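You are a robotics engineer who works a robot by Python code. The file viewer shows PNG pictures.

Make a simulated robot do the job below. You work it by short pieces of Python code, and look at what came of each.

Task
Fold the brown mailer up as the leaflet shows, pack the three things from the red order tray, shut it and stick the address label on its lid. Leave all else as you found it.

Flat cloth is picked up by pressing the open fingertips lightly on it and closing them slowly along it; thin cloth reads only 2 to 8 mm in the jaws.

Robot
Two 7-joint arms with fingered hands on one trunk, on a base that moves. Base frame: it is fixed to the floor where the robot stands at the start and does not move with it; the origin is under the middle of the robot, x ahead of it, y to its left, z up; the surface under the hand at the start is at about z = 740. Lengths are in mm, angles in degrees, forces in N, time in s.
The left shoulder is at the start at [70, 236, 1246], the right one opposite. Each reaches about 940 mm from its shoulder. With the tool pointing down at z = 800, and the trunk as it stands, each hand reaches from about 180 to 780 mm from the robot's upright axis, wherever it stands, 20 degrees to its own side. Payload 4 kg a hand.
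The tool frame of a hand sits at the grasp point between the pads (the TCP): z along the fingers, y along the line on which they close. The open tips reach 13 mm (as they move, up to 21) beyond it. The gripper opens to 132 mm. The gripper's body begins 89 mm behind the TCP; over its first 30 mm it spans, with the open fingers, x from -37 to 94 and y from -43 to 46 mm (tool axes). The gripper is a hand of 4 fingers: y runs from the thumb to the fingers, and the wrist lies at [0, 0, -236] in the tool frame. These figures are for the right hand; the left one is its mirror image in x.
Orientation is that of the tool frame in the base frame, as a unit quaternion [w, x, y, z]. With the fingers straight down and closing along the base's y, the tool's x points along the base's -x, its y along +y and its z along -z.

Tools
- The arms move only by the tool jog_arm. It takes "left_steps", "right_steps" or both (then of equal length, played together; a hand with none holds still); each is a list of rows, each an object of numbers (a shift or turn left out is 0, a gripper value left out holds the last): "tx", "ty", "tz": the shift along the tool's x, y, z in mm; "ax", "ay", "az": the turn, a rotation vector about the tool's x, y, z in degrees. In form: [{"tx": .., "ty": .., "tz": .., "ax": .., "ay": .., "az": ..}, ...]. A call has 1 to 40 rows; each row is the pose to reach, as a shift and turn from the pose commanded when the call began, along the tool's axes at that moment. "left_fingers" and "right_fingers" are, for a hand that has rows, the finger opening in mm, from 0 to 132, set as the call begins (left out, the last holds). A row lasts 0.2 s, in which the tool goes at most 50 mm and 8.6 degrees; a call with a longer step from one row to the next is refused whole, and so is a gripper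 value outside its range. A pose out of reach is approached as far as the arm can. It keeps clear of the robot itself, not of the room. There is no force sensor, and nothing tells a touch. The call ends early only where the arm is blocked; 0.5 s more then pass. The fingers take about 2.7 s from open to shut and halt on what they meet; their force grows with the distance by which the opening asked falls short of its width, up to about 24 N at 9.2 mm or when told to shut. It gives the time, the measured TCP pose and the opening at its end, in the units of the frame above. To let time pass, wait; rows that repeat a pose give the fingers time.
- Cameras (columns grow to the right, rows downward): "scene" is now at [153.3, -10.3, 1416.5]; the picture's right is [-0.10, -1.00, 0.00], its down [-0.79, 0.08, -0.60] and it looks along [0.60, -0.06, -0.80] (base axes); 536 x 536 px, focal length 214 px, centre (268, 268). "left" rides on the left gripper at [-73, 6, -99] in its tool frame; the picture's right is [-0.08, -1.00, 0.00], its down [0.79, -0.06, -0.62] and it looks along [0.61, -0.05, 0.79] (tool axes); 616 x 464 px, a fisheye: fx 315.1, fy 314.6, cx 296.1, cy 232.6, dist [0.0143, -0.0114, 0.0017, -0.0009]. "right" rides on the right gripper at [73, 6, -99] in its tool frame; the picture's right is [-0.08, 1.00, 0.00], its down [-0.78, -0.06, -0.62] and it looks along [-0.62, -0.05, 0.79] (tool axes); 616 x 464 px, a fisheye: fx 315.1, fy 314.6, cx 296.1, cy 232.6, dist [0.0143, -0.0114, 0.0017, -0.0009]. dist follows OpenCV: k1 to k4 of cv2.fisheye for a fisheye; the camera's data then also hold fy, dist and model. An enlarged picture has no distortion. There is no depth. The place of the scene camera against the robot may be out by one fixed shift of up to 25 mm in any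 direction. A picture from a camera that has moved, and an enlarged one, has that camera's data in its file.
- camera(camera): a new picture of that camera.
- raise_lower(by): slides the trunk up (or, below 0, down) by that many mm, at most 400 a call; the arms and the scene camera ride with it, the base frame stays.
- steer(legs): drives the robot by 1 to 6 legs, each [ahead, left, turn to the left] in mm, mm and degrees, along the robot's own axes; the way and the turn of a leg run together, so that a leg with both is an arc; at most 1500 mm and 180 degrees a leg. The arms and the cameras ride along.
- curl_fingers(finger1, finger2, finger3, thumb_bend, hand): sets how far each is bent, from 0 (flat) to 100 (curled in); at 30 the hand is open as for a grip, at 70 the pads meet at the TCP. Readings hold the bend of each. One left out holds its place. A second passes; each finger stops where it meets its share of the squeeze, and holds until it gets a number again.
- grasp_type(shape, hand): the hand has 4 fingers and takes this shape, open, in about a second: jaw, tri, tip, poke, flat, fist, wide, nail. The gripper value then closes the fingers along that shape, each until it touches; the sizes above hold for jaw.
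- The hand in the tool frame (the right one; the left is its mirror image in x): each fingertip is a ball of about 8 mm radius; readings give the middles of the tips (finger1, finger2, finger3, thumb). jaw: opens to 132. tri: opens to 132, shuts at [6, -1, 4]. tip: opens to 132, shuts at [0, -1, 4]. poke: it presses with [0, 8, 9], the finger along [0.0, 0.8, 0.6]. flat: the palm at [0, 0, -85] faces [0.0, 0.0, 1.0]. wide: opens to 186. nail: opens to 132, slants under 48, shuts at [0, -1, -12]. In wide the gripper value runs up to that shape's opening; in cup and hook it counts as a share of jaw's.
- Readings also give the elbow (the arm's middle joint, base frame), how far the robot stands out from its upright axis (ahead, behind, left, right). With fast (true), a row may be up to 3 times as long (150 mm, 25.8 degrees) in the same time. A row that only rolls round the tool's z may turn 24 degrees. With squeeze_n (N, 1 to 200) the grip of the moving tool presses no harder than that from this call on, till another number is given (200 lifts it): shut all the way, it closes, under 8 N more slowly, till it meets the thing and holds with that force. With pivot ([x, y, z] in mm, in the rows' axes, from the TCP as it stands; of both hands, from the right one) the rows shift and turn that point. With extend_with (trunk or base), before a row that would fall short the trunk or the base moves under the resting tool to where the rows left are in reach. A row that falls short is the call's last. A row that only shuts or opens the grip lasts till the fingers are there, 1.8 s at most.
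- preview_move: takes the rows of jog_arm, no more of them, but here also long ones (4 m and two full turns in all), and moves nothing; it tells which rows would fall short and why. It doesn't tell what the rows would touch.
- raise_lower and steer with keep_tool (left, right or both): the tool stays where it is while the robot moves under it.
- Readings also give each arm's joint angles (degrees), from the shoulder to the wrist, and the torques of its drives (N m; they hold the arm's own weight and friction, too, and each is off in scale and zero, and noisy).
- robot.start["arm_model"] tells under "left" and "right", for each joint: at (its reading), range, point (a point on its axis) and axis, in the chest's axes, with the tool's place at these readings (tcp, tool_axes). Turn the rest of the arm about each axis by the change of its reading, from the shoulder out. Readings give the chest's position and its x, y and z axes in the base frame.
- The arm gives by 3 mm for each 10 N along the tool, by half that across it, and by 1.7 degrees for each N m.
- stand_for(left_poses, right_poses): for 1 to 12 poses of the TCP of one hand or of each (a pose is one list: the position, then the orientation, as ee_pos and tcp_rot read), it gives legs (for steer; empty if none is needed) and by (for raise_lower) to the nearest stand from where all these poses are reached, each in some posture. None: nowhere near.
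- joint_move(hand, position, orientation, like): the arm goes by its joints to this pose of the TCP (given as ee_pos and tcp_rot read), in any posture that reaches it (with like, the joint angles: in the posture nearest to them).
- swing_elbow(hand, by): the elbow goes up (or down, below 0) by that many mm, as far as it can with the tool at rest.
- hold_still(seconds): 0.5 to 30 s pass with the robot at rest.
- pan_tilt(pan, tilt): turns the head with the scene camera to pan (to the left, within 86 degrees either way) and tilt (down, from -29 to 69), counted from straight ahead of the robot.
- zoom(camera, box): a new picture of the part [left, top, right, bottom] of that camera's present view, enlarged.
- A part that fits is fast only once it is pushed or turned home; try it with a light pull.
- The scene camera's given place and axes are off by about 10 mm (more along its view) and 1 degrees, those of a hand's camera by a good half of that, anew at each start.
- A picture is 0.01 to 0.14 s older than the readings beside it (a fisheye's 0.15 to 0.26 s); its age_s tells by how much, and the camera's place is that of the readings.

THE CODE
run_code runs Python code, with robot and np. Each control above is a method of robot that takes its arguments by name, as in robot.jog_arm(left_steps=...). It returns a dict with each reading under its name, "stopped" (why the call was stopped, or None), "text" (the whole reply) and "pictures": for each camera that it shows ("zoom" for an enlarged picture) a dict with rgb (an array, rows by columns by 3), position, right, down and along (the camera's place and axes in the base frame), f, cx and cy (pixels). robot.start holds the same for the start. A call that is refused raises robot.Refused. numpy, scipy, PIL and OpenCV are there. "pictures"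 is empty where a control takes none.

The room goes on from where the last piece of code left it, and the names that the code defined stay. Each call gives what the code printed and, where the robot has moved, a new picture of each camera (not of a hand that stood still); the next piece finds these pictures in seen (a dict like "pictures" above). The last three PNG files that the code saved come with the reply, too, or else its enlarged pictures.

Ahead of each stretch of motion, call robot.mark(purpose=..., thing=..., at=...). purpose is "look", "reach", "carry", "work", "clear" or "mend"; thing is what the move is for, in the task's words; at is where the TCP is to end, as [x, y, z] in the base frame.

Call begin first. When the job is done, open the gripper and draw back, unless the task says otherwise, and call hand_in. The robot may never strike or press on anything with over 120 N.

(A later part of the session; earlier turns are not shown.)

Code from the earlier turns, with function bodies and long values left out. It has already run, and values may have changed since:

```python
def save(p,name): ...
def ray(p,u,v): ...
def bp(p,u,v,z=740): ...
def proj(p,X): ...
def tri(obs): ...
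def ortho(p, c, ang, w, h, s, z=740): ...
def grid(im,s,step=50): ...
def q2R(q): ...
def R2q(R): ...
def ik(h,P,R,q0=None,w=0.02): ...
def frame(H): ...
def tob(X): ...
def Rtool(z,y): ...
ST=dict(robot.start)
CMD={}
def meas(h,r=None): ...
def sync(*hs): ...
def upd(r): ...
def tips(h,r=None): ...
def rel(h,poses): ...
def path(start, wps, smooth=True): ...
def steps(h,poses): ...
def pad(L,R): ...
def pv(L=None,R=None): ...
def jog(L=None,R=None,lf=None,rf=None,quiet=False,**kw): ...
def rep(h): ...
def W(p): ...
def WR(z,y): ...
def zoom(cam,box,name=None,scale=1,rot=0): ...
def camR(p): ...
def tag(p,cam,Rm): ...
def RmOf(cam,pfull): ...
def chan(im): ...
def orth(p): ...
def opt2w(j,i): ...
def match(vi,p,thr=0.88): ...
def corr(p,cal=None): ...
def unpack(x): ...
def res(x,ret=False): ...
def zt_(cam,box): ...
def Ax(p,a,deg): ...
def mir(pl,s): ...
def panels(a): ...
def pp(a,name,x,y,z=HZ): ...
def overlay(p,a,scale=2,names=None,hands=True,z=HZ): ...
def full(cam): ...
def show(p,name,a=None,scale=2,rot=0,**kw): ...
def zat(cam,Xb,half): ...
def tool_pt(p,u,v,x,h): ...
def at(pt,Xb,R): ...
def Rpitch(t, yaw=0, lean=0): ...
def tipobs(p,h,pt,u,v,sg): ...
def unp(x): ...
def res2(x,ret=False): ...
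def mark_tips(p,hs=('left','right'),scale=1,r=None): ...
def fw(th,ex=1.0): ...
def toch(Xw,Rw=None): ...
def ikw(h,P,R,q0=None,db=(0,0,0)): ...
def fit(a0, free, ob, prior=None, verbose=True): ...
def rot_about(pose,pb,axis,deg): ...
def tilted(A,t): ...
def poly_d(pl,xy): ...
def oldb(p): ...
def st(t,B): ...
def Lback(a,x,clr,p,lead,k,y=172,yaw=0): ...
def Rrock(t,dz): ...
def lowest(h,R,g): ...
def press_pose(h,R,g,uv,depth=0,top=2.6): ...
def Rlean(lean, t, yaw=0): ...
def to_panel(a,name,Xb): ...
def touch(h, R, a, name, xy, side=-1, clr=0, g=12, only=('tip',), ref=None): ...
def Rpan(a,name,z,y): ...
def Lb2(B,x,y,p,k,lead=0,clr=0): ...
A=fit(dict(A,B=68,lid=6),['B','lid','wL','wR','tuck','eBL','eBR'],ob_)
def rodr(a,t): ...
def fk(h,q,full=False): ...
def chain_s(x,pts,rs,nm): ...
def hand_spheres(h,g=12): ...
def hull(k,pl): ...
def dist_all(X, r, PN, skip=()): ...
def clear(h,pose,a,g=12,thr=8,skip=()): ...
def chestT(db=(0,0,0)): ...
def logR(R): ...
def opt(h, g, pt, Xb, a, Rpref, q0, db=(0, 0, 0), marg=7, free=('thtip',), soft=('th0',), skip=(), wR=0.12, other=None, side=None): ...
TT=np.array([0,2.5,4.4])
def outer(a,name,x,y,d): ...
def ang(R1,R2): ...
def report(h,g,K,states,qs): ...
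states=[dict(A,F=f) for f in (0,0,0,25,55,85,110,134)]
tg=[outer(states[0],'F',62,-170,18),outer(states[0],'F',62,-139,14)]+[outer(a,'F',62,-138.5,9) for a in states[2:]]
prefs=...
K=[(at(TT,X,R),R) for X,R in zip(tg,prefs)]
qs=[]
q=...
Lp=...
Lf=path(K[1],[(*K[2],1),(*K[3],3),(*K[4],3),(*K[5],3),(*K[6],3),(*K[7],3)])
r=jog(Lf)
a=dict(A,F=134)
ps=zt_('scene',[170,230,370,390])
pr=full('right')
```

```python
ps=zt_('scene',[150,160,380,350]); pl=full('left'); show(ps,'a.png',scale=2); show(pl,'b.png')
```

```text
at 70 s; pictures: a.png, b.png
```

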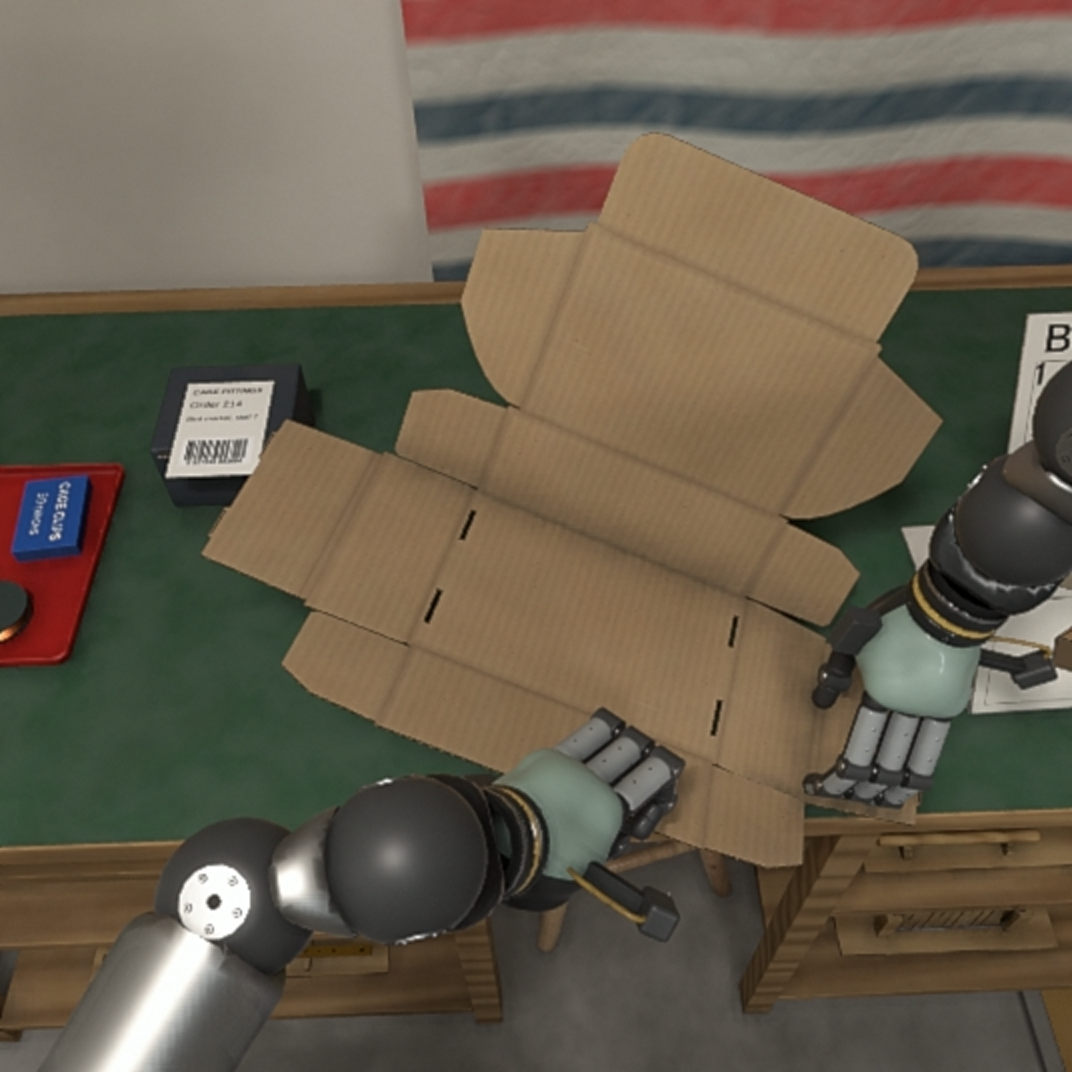

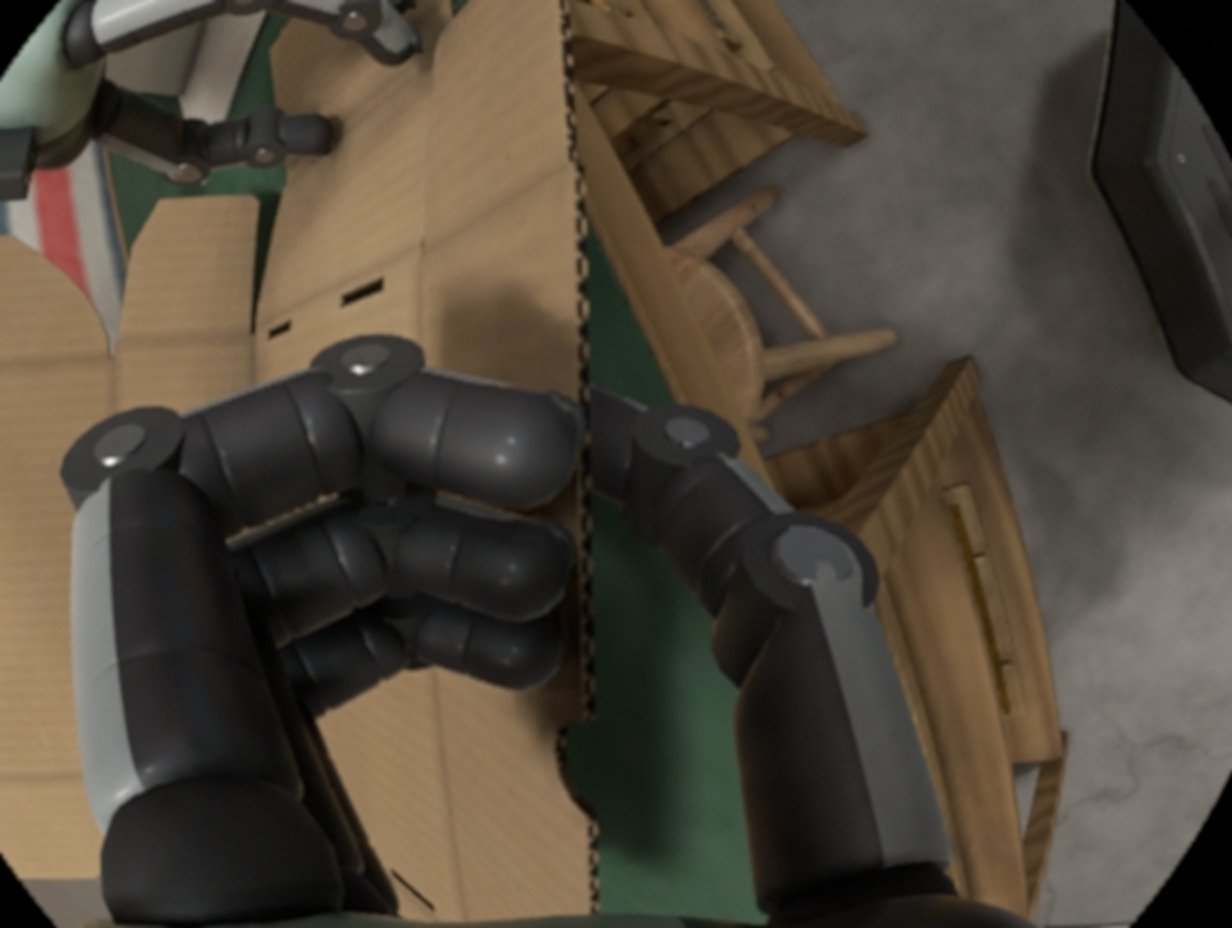

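```python
ob_=[(ps,2,'IL',-272,70.5,286,420),(ps,2,'IL',-272,-70.5,202,554),(ps,2,'floor',-111.5,40.2,469,524),(ps,2,'floor',-111.5,-40.2,433,606),(ps,2,'floor',111.5,40.2,734,632),(ps,2,'floor',111.5,-40.2,717,718),
(ps,2,'eFL',-186.5,-133,282,664),(ps,2,'F',-114.5,-150.5,376,722),(ps,2,'eFR',186.5,-133,802,865),(ps,2,'IR',272,-70.5,915,822),(ps,2,'wL',-172.5,271,482,229),(ps,2,'wR',172.5,271,942,421),(ps,2,'lid',-107,300,592,221),(ps,2,'lid',107,300,880,344),(ps,2,'eBL',-186.5,134,412,392),(ps,2,'eBR',186.5,134,859,574),
(pl,2,'floor',111.5,-40.2,362,292),(pl,2,'floor',111.5,40.2,280,329),(pl,2,'floor',-111.5,-40.2,414,891),(pl,2,'F',0,-140,558,760),(pl,2,'eBR',186.5,134,160,199),(pl,2,'lid',107,152,112,352),(pl,2,'F',114.5,-150.5,576,165),(pl,2,'IR',272,70.5,272,50),
(pr,2,'IR',272,70.5,75,83),(pr,2,'IR',272,-70.5,899,147),(pr,2,'floor',111.5,-40.2,587,678),(pr,2,'SR',193,77.5,145,403),(pr,2,'floor',-111.5,-40.2,530,888)]
A3=fit(dict(A,yaw=-20,v=70,u=40,w=40,roll=15,F=15),['u','v','w','yaw','pitch','roll','F','SR','rR','IR','B','SL'],ob_,prior=dict(rR=20,IR=20))
show(ps,'a.png',A3); show(pl,'b.png',A3)
print(clear('left',meas('left'),A3,'poke'),to_panel(A3,'F',tob(tips('left')[3])))
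for nm,x,y in (('IL',-272,70),('IL',-272,-70),('floor',-117,76),('floor',-117,-76),('floor',117,76),('floor',117,-76),('F',114,-150),('F',-114,-150),('IR',272,70),('IR',272,-70),('wR',172,271),('tuck',102,370)): print(nm,x,y,pp(A3,nm,x,y).round())
```

```text
{'u': 64.4, 'v': 101.7, 'w': 67.3, 'yaw': -17.0, 'pitch': -1.4, 'roll': 16.5, 'F': 8.9, 'SR': -5.3, 'rR': 12.1, 'IR': 7.0, 'B': 67.2, 'SL': 0.2} res [0.9, 0.4, 1.8, 0.6, 0.8, 0.3, 0.9, 2.1, 0.5, 2.8, 1.9, 1.5, 1.5, 2.4, 1.5, 1.1, 1.6, 1.9, 1.5, 2.0, 2.2, 4.2, 1.0, 0.7, 2.2, 1.6, 0.3, 3.4, 1.4]
{'F': ('f3ctip', -2)} [  66.0613928  -139.33890442   -9.51247039]
IL -272 70 [-163.  247.  145.]
IL -272 -70 [-204.  113.  148.]
floor -117 76 [-20. 208. 100.]
floor -117 -76 [-65.  63. 104.]
floor 117 76 [194. 141.  33.]
floor 117 -76 [150.  -5.  37.]
F 114 -150 [129. -74.  51.]
F -114 -150 [-80.  -9. 115.]
IR 272 70 [335.  91.   1.]
IR 272 -70 [294. -43.   4.]
wR 172 271 [315. 176. 192.]
tuck 102 370 [285. 216. 303.]
at 70 s; pictures: a.png, b.png
```

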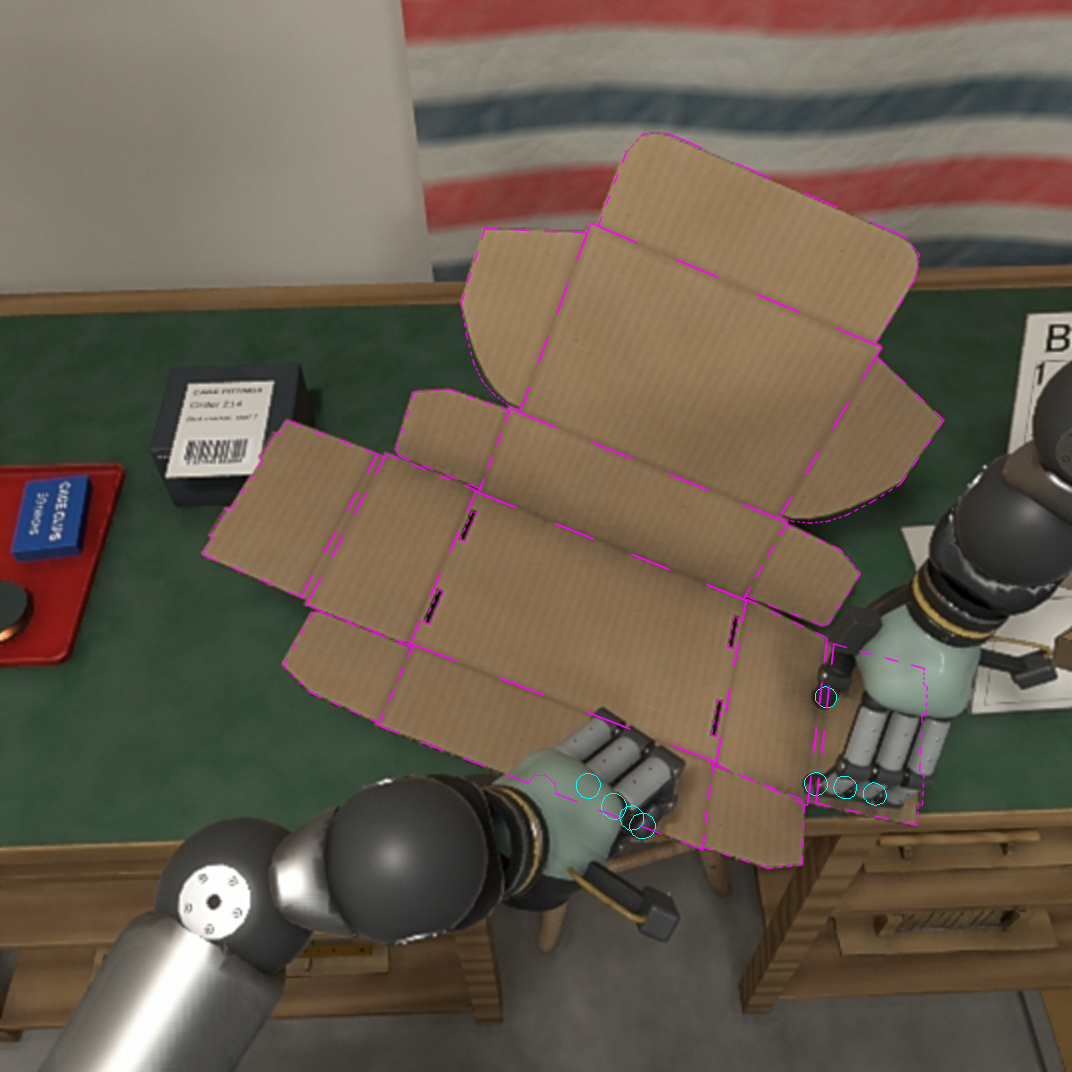

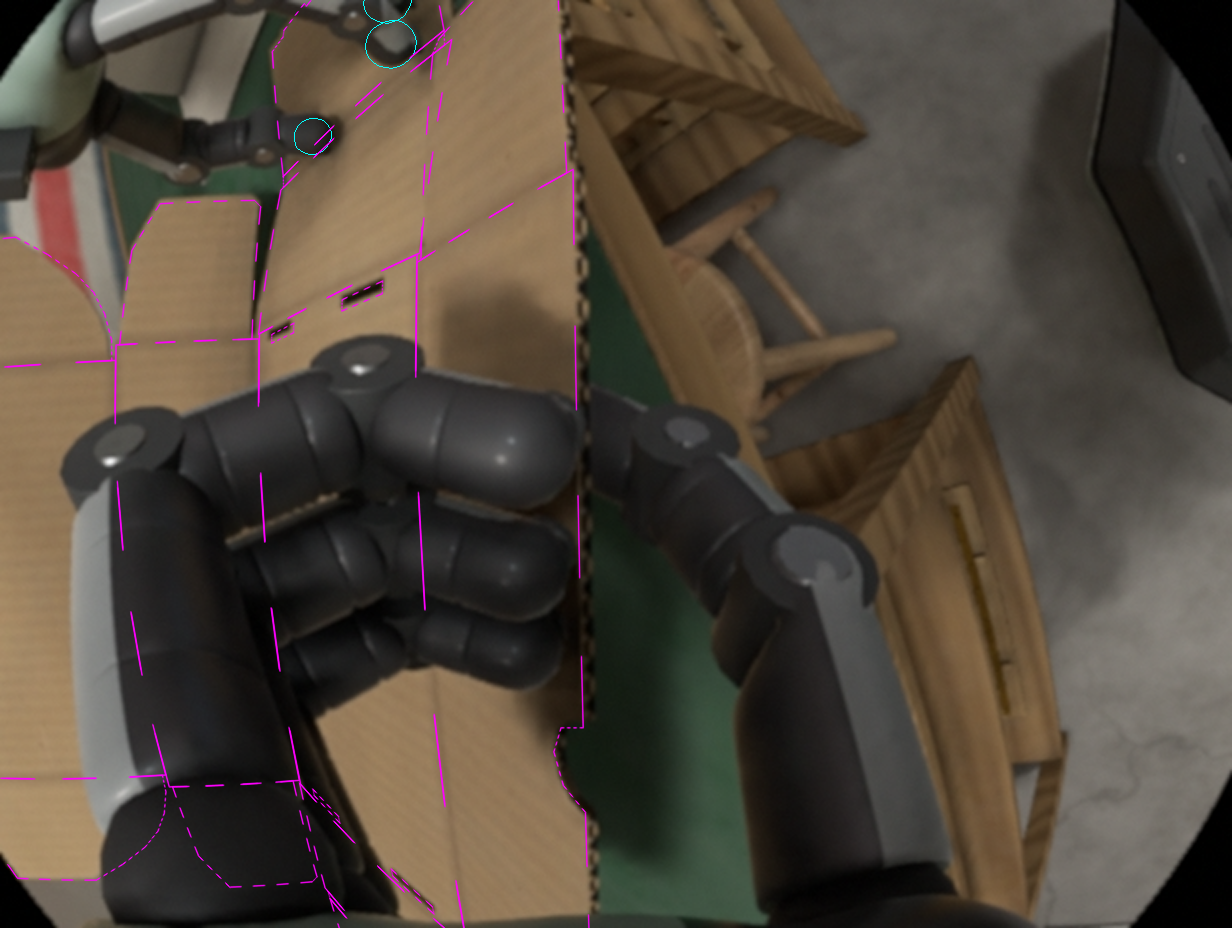

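```python
T=panels(A3)['IR'][0]; ex=T[:3,0]; yw=np.degrees(np.arctan2(ex[1],ex[0])); c=pp(A3,'IR',235,0)
A4=dict(u=c[0]-235*np.cos(np.radians(yw)),v=c[1]-235*np.sin(np.radians(yw)),w=0.5,yaw=yw,B=69,lid=5,F=14); print(A4)
X=outer(A4,'F',68,-139,9); R=Rpan(A4,'floor',[.3,.87,-.38],[0,0,1]); p=(at(TT,X,R),R); print(X,clear('left',p,A4,'poke'))
Lp=path(CMD['left'],[(*p,7)])
for p_ in Lp: print(tob(p_[0]+p_[1]@TT).round(),clear('left',p_,A4,'poke',skip=('F','eFR')))
r=pv(Lp)
robot.mark(purpose='mend',thing='lay the brown mailer blank flat again',at=Lp[-1][0].tolist())
r=jog(Lp)
ps=zt_('scene',[150,160,380,350]); pl=full('left'); show(ps,'a.png',A4); show(pl,'b.png',A4)
```

```text
{'u': np.float64(54.50022966307449), 'v': np.float64(103.40095809249432), 'w': 0.5, 'yaw': np.float64(-17.06601572523861), 'B': 69, 'lid': 5, 'F': 14}
[ 78.51692815 -50.07403943   7.0529743 ] {'F': ('thtip', 0), 'table': ('thtip', 7)}
[ 84. -49.  48.] {}
[ 83. -49.  41.] {}
[ 82. -49.  34.] {}
[ 81. -50.  27.] {}
[ 81. -50.  21.] {}
[ 80. -50.  14.] {}
[ 79. -50.   7.] {'table': ('thtip', 7)}
L steps 7 (np.float64(7.2), np.float64(4.2))
every row is in reach
left fingertips at the last pose, as now bent (base frame): [[439.0, -313.0, 770.0], [445.0, -291.0, 770.0], [453.0, -269.0, 769.0], [473.0, -298.0, 746.0]]
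left tcp [ 78.  -54.3   5.7] err [ 2.5 -0.2 -0.7] rot err [-0.2  0.2 -0.1] open 0.3 q [-11, 18, -48, 104, 9, -17, 5] 
    tips [[80.8, -88.3, 28.9], [62.1, -75.6, 29.0], [43.8, -62.5, 28.6], [79.7, -51.7, 6.5]] bend [80.0, 80.0, 81.0, 34.0]
at 72 s; pictures: scene, right, left, a.png, b.png
```

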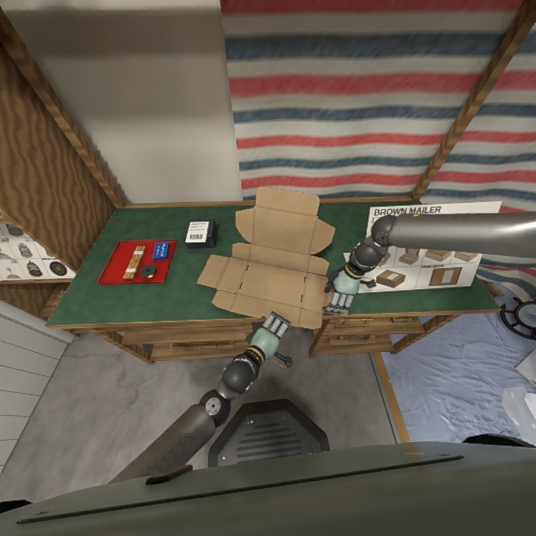

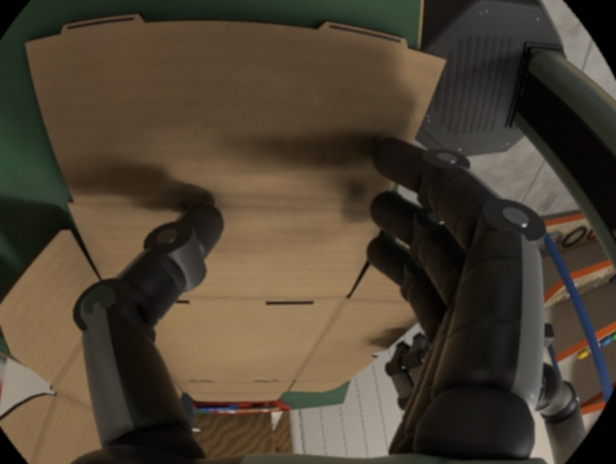

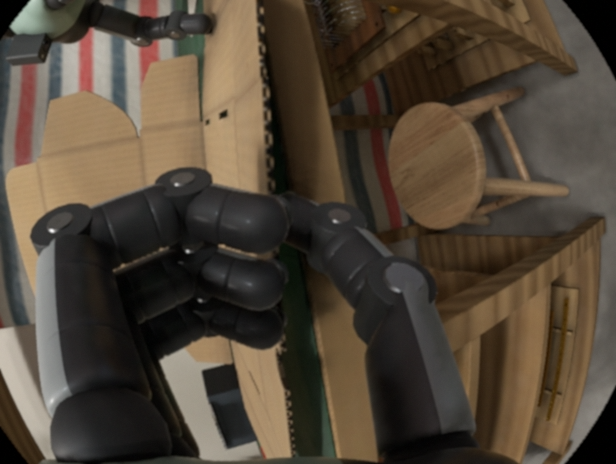

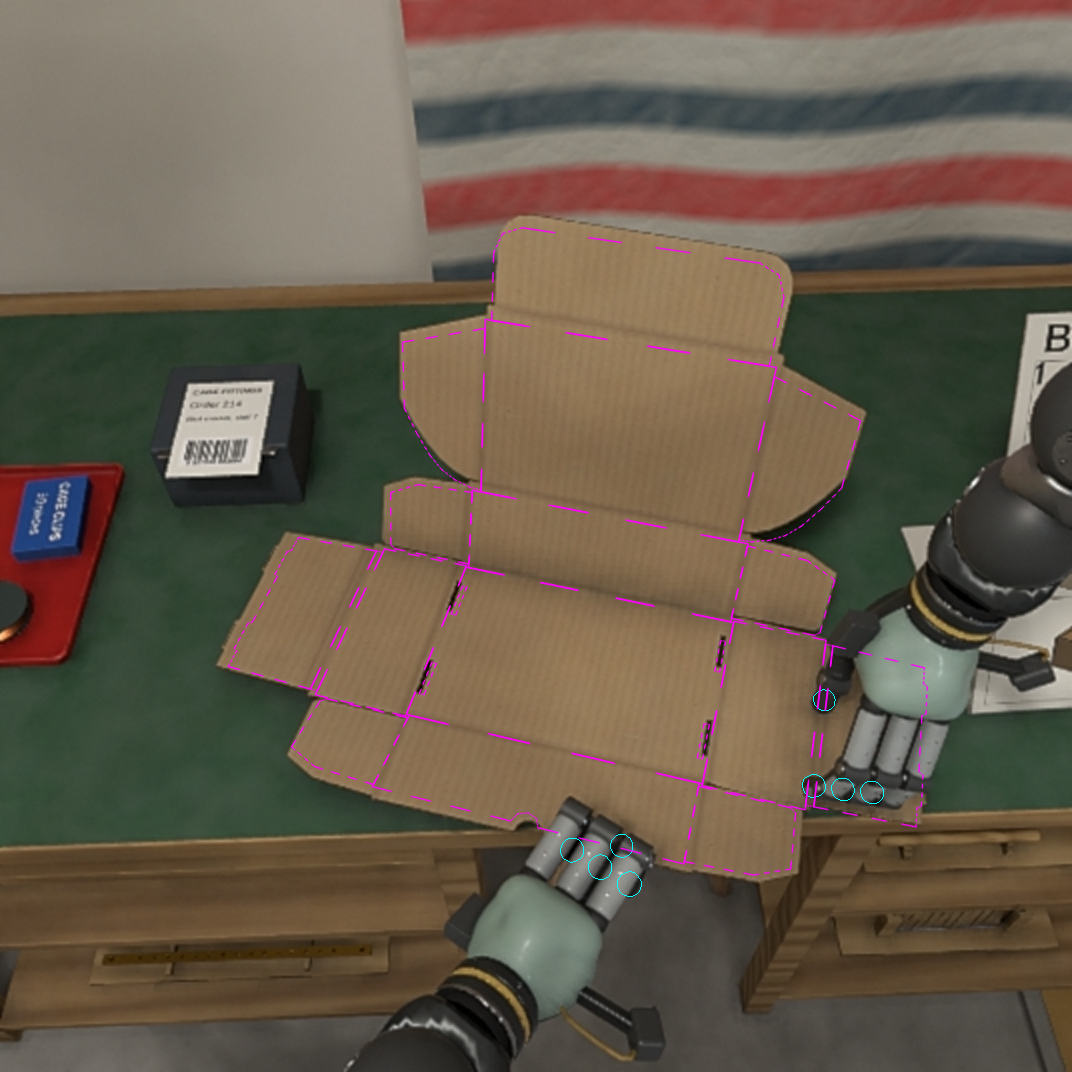

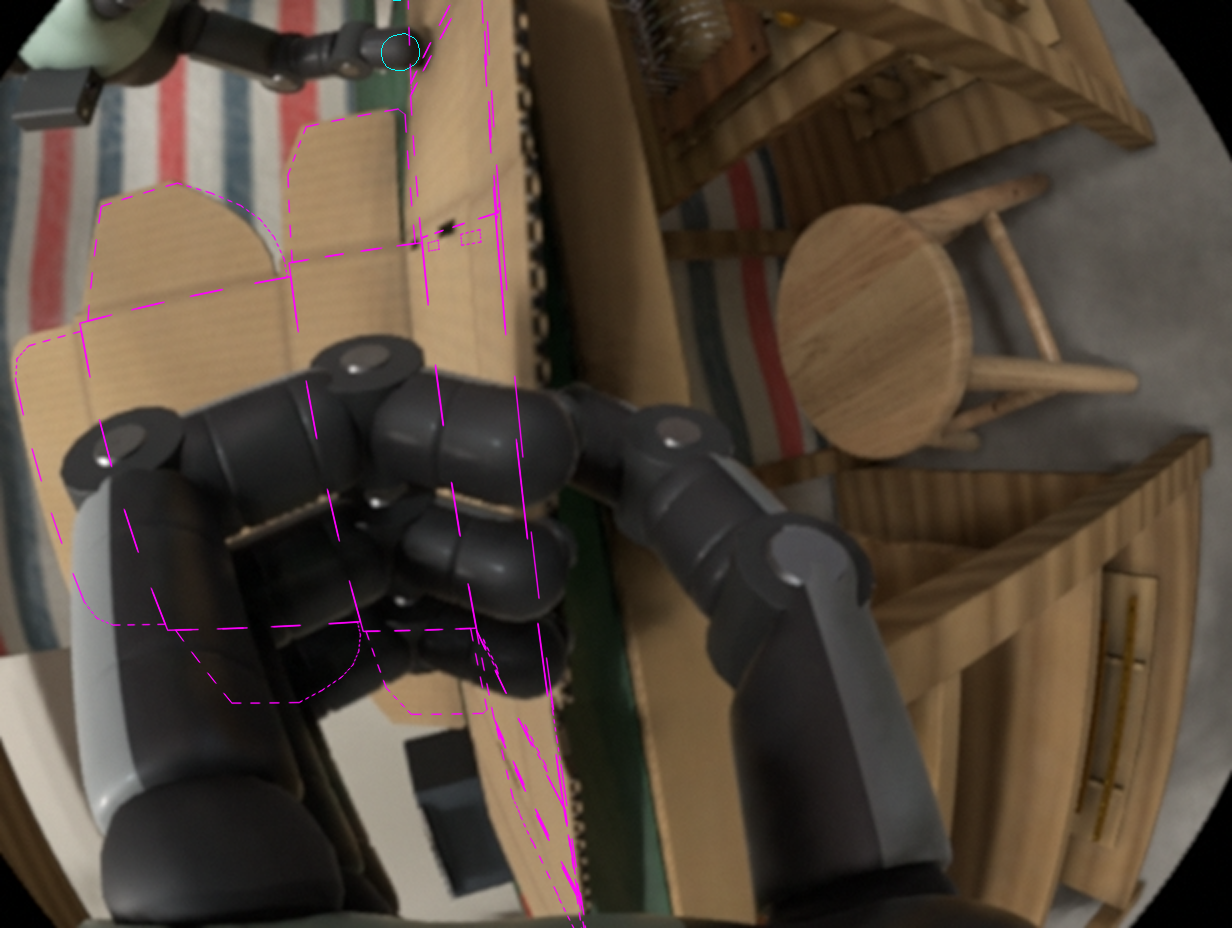

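```python
A=dict(u=54.,v=102.5,w=0.3,yaw=-17.,B=69,lid=5,wL=5)
def hh(pl_,gl,pr_,gr):
    Sl,nl=hand_spheres('left',gl); Sr,nr=hand_spheres('right',gr)
    Xl=pl_[0]+Sl[:,:3]@pl_[1].T; Xr=pr_[0]+Sr[:,:3]@pr_[1].T; D=np.linalg.norm(Xl[:,None]-Xr[None],axis=2)-Sl[:,3][:,None]-Sr[:,3][None]
    i,j=np.unravel_index(D.argmin(),D.shape); return nl[i],nr[j],round(float(D[i,j]))
def bpose(a,xyz,z,y,name='floor'): return W(pp(a,name,*xyz)),Rpan(a,name,z,y)
Rh=bpose(A,(42,22,3+13-4.5),[0,0,-1],[-1,0,0])
up=lambda p,d:(p[0]+[0,0,d],p[1])
Rp=path(CMD['right'],[(*up(CMD['right'],30),2),(*up(Rh,52),11),(*up(Rh,14),3),(*Rh,3)])
print([clear('right',p,dict(A,F=10),60,thr=10,skip=('floor','IR','rR','SR')) for p in Rp[2:]])
spec=[(30,66,-138,[.28,.88,-.36]),(50,52,-133,[.28,.88,-.38]),(68,20,-128,[.3,.86,-.4]),(86,-15,-127,[.32,.82,-.46]),(102,-40,-130,[.35,.72,-.6]),(118,-45,-135,[.38,.58,-.72]),(134,-45,-137,[.4,.45,-.8])]
states=[dict(A,F=s[0]) for s in spec]
K=[(at(TT,outer(a,'F',s[1],s[2],9),R),R) for s,a in zip(spec,states) for R in [Rpan(A,'floor',s[3],[0.1,.3,1])]]
q=None;qs=[]
for p in K: q=ikw('left',*p,q)[0]; qs.append(q)
report('left','poke',K,states,qs); print([hh(p,'poke',Rh,60) for p in K]); print(clear('right',Rh,states[-1],60,12))
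Lf=path(CMD['left'],[(*p,3) for p in K])
r=pv(R=Rp); r=pv(Lf)
```

```text
[{}, {}, {}, {}, {}, {}, {}, {}, {}, {}, {}, {}, {}, {}, {'table': ('f1tip', 6)}, {'table': ('f1tip', 1)}, {'table': ('f1tip', -1)}]
[ 75. -50.  23.] z [ 0.53  0.77 -0.36] y [0.21 0.3  0.93] [ -4  23 -58 105  18 -19  11] {'F': ('thtip', 0)}
[ 66. -32.  38.] z [ 0.53  0.76 -0.38] y [0.22 0.31 0.92] [  4  27 -64 107  20 -24  17] {'F': ('thtip', 0)}
[39. -8. 46.] z [ 0.54  0.74 -0.4 ] y [0.23 0.33 0.92] [  7  31 -61 108  12 -25  24] {'F': ('thtip', 0)}
[10. 17. 52.] z [ 0.55  0.7  -0.46] y [0.28 0.37 0.89] [ 11  34 -56 109   0 -27  33] {'F': ('thtip', 0)}
[-10.  39.  57.] z [ 0.54  0.59 -0.6 ] y [0.38 0.47 0.8 ] [ 19  35 -50 108 -23 -33  47] {'F': ('thtip', 0)}
[-9. 57. 60.] z [ 0.53  0.44 -0.72] y [0.5  0.53 0.69] [ 37  35 -60 102 -40 -29  65] {'F': ('thtip', 0)}
[-5. 74. 55.] z [ 0.51  0.31 -0.8 ] y [0.6  0.54 0.59] [ 55  32 -76  93 -46 -19  75] {'F': ('thtip', 0)}
[('f3c1', 'cam', 73), ('f3c1', 'cam', 55), ('f2c1', 'cam', 46), ('f1c1', 'cam', 40), ('f1c1', 'cam', 42), ('f1c1', 'cam', 37), ('f1c2', 'palm', 29)]
{'floor': ('f1tip', -5), 'table': ('f1tip', -1)}
R steps 19 (np.float64(23.2), np.float64(9.6))
every row is in reach
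right fingertips at the last pose, as now bent (base frame): [[608.0, -225.0, 755.0], [631.0, -223.0, 755.0], [654.0, -222.0, 755.0], [636.0, -299.0, 757.0]]
L steps 21 (np.float64(13.4), np.float64(3.6))
every row is in reach
left fingertips at the last pose, as now bent (base frame): [[542.0, -188.0, 831.0], [553.0, -169.0, 829.0], [564.0, -148.0, 826.0], [563.0, -178.0, 794.0]]
at 72 s; pictures: scene
```

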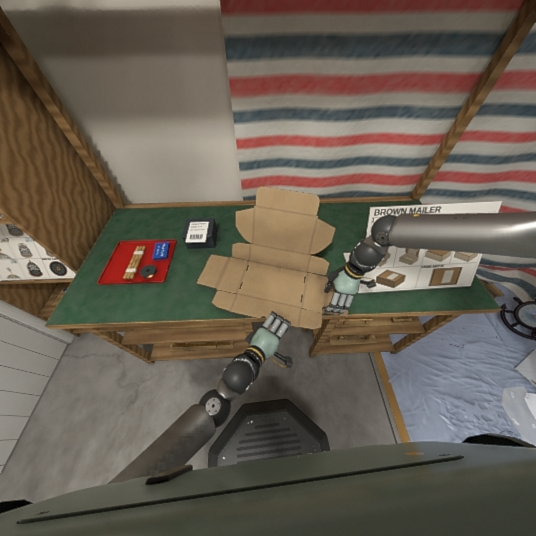

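```python
Rp=path(CMD['right'],[(*up(CMD['right'],30),2),(*up(Rh,52),13),(*up(Rh,14),3),(*Rh,3)])
robot.mark(purpose='reach',thing='floor of the brown mailer, to hold it down',at=Rh[0].tolist())
r=jog(R=Rp)
ps=zt_('scene',[150,160,380,350]); pl=full('left'); a=dict(A,F=14); show(ps,'a.png',a); show(pl,'b.png',a)
print(to_panel(a,'F',tob(tips('left')[3])))
```

```text
right tcp [101.7 111.5  20.9] err [1.1 0.3 9.1] rot err [0.6 0.3 0.1] open 60.3 q [80, 17, -106, 66, -69, -2, 72] 
    tips [[59.2, 100.9, 16.1], [65.2, 122.2, 16.0], [71.6, 144.5, 16.2], [139.5, 99.3, 17.3]] bend [52.0, 52.0, 52.0, 51.0]
[  68.40755166 -139.10530206  -11.74899299]
at 76 s; pictures: scene, right, a.png, b.png
```

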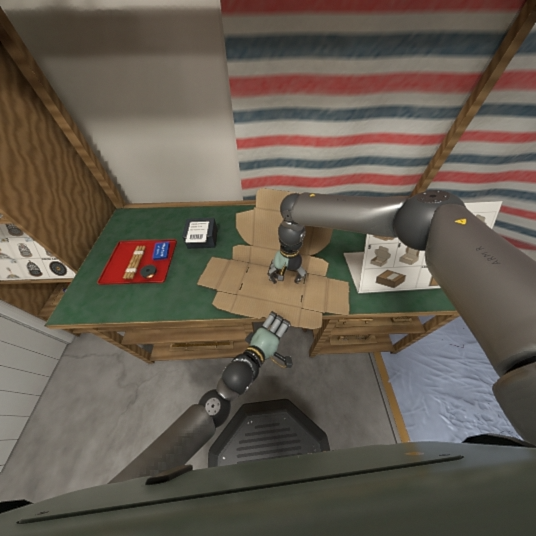

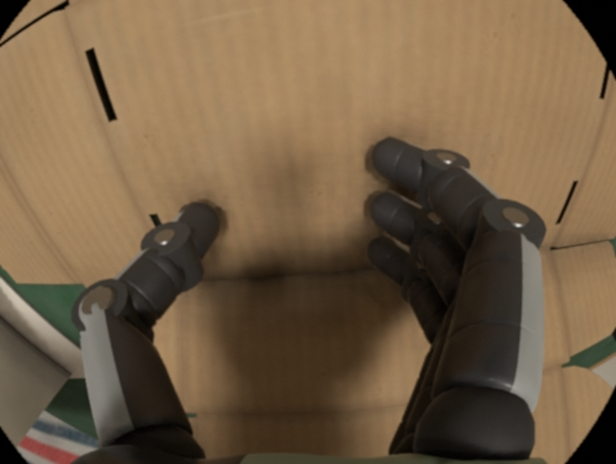

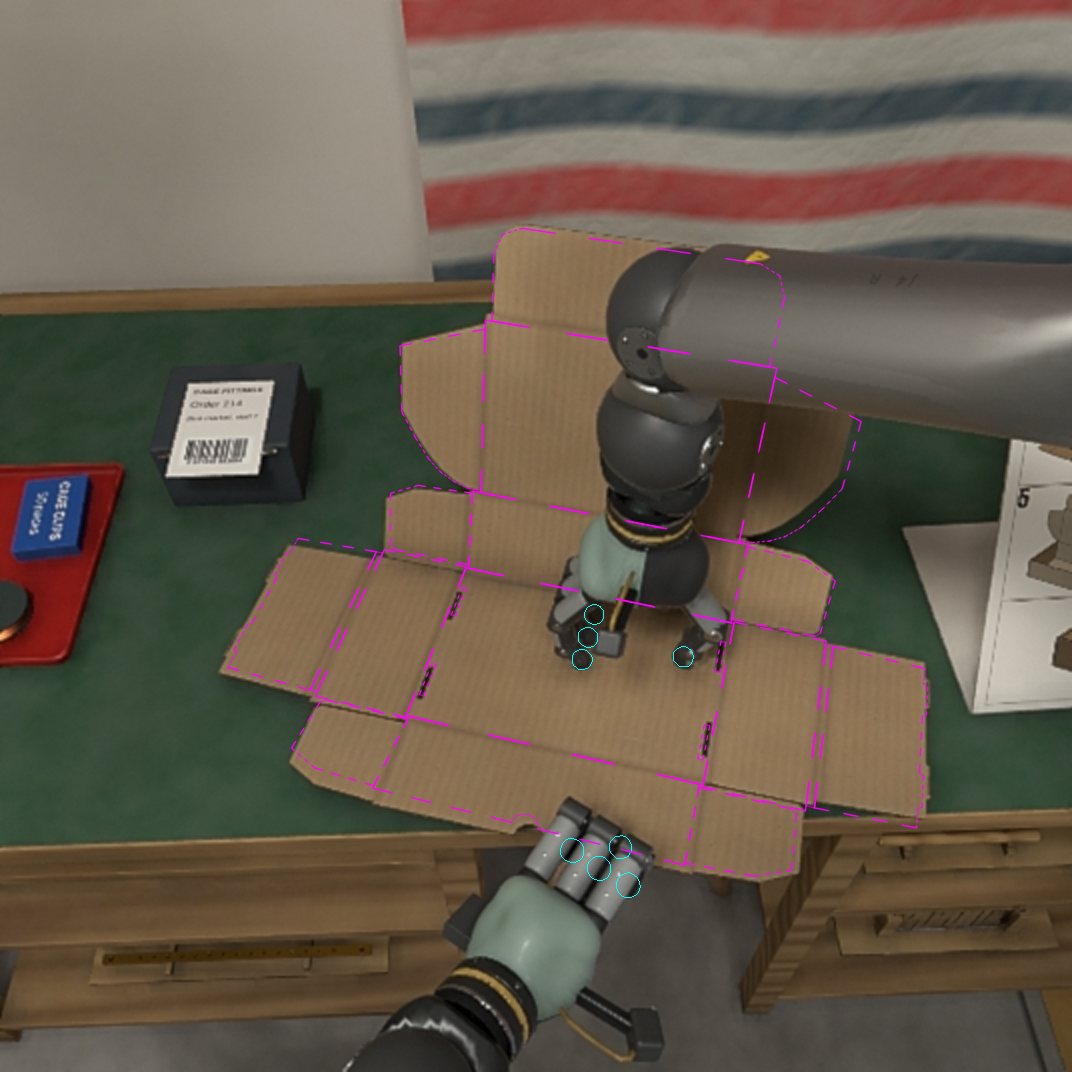

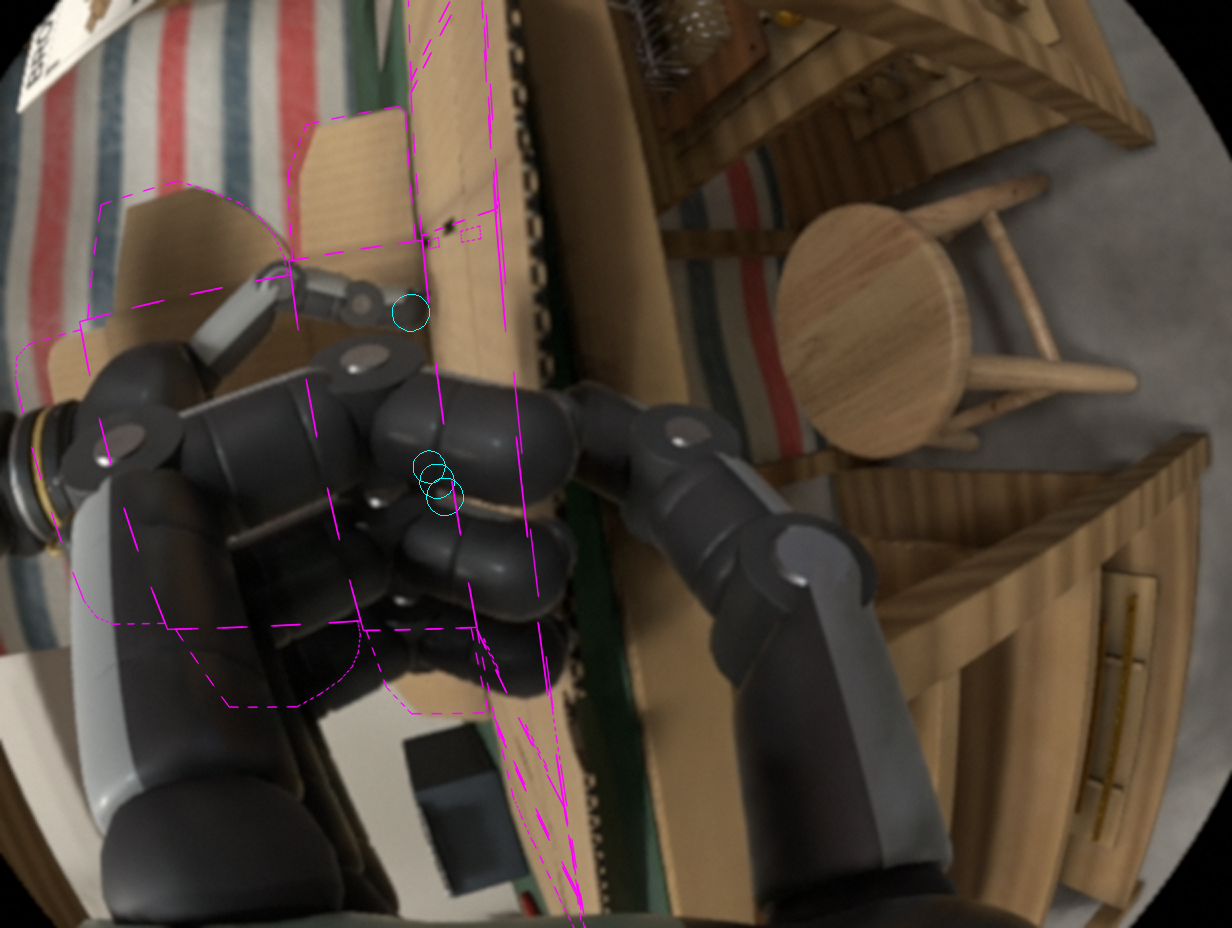

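```python
pr=full('right'); rep('left'); print(ST['left_joint torques'],ST['left_fingertips'],ST['right_joint torques'],ST['chest position'],ST['chest axes'])
zl=zt_('left',[150,0,330,180]); show(zl,'a.png',a,scale=2); show(pr,'b.png',a); zs=zt_('scene',[190,230,355,335]); show(zs,'c.png',a,scale=2.5)
```

```text
left tcp [ 76.5 -55.1   5.8] err [ 1.  -1.  -0.6] rot err [-0.3  0.1 -0.1] open 0.3 q [-11, 18, -48, 104, 9, -17, 5] 
    tips [[79.3, -89.0, 29.1], [60.6, -76.4, 29.1], [43.0, -63.0, 28.9], [78.4, -51.8, 4.2]] bend [80.0, 80.0, 81.0, 34.0]
[5.73, -2.65, 0.97, 8.74, 0.25, 1.35, -0.13] [[-22.3, 11.5, -32.7], [0.3, 11.2, -33.5], [22.4, 11.2, -33.0], [0.5, 0.0, 4.1]] [23.83, -0.05, 6.48, -0.66, 0.07, 0.16, -0.08] [46.9, -403.8, 1245.3] [[0.9061, 0.4231, -0.0027], [-0.4231, 0.9061, 0.0001], [0.0025, 0.001, 1.0]]
at 76 s; pictures: a.png, b.png, c.png
```

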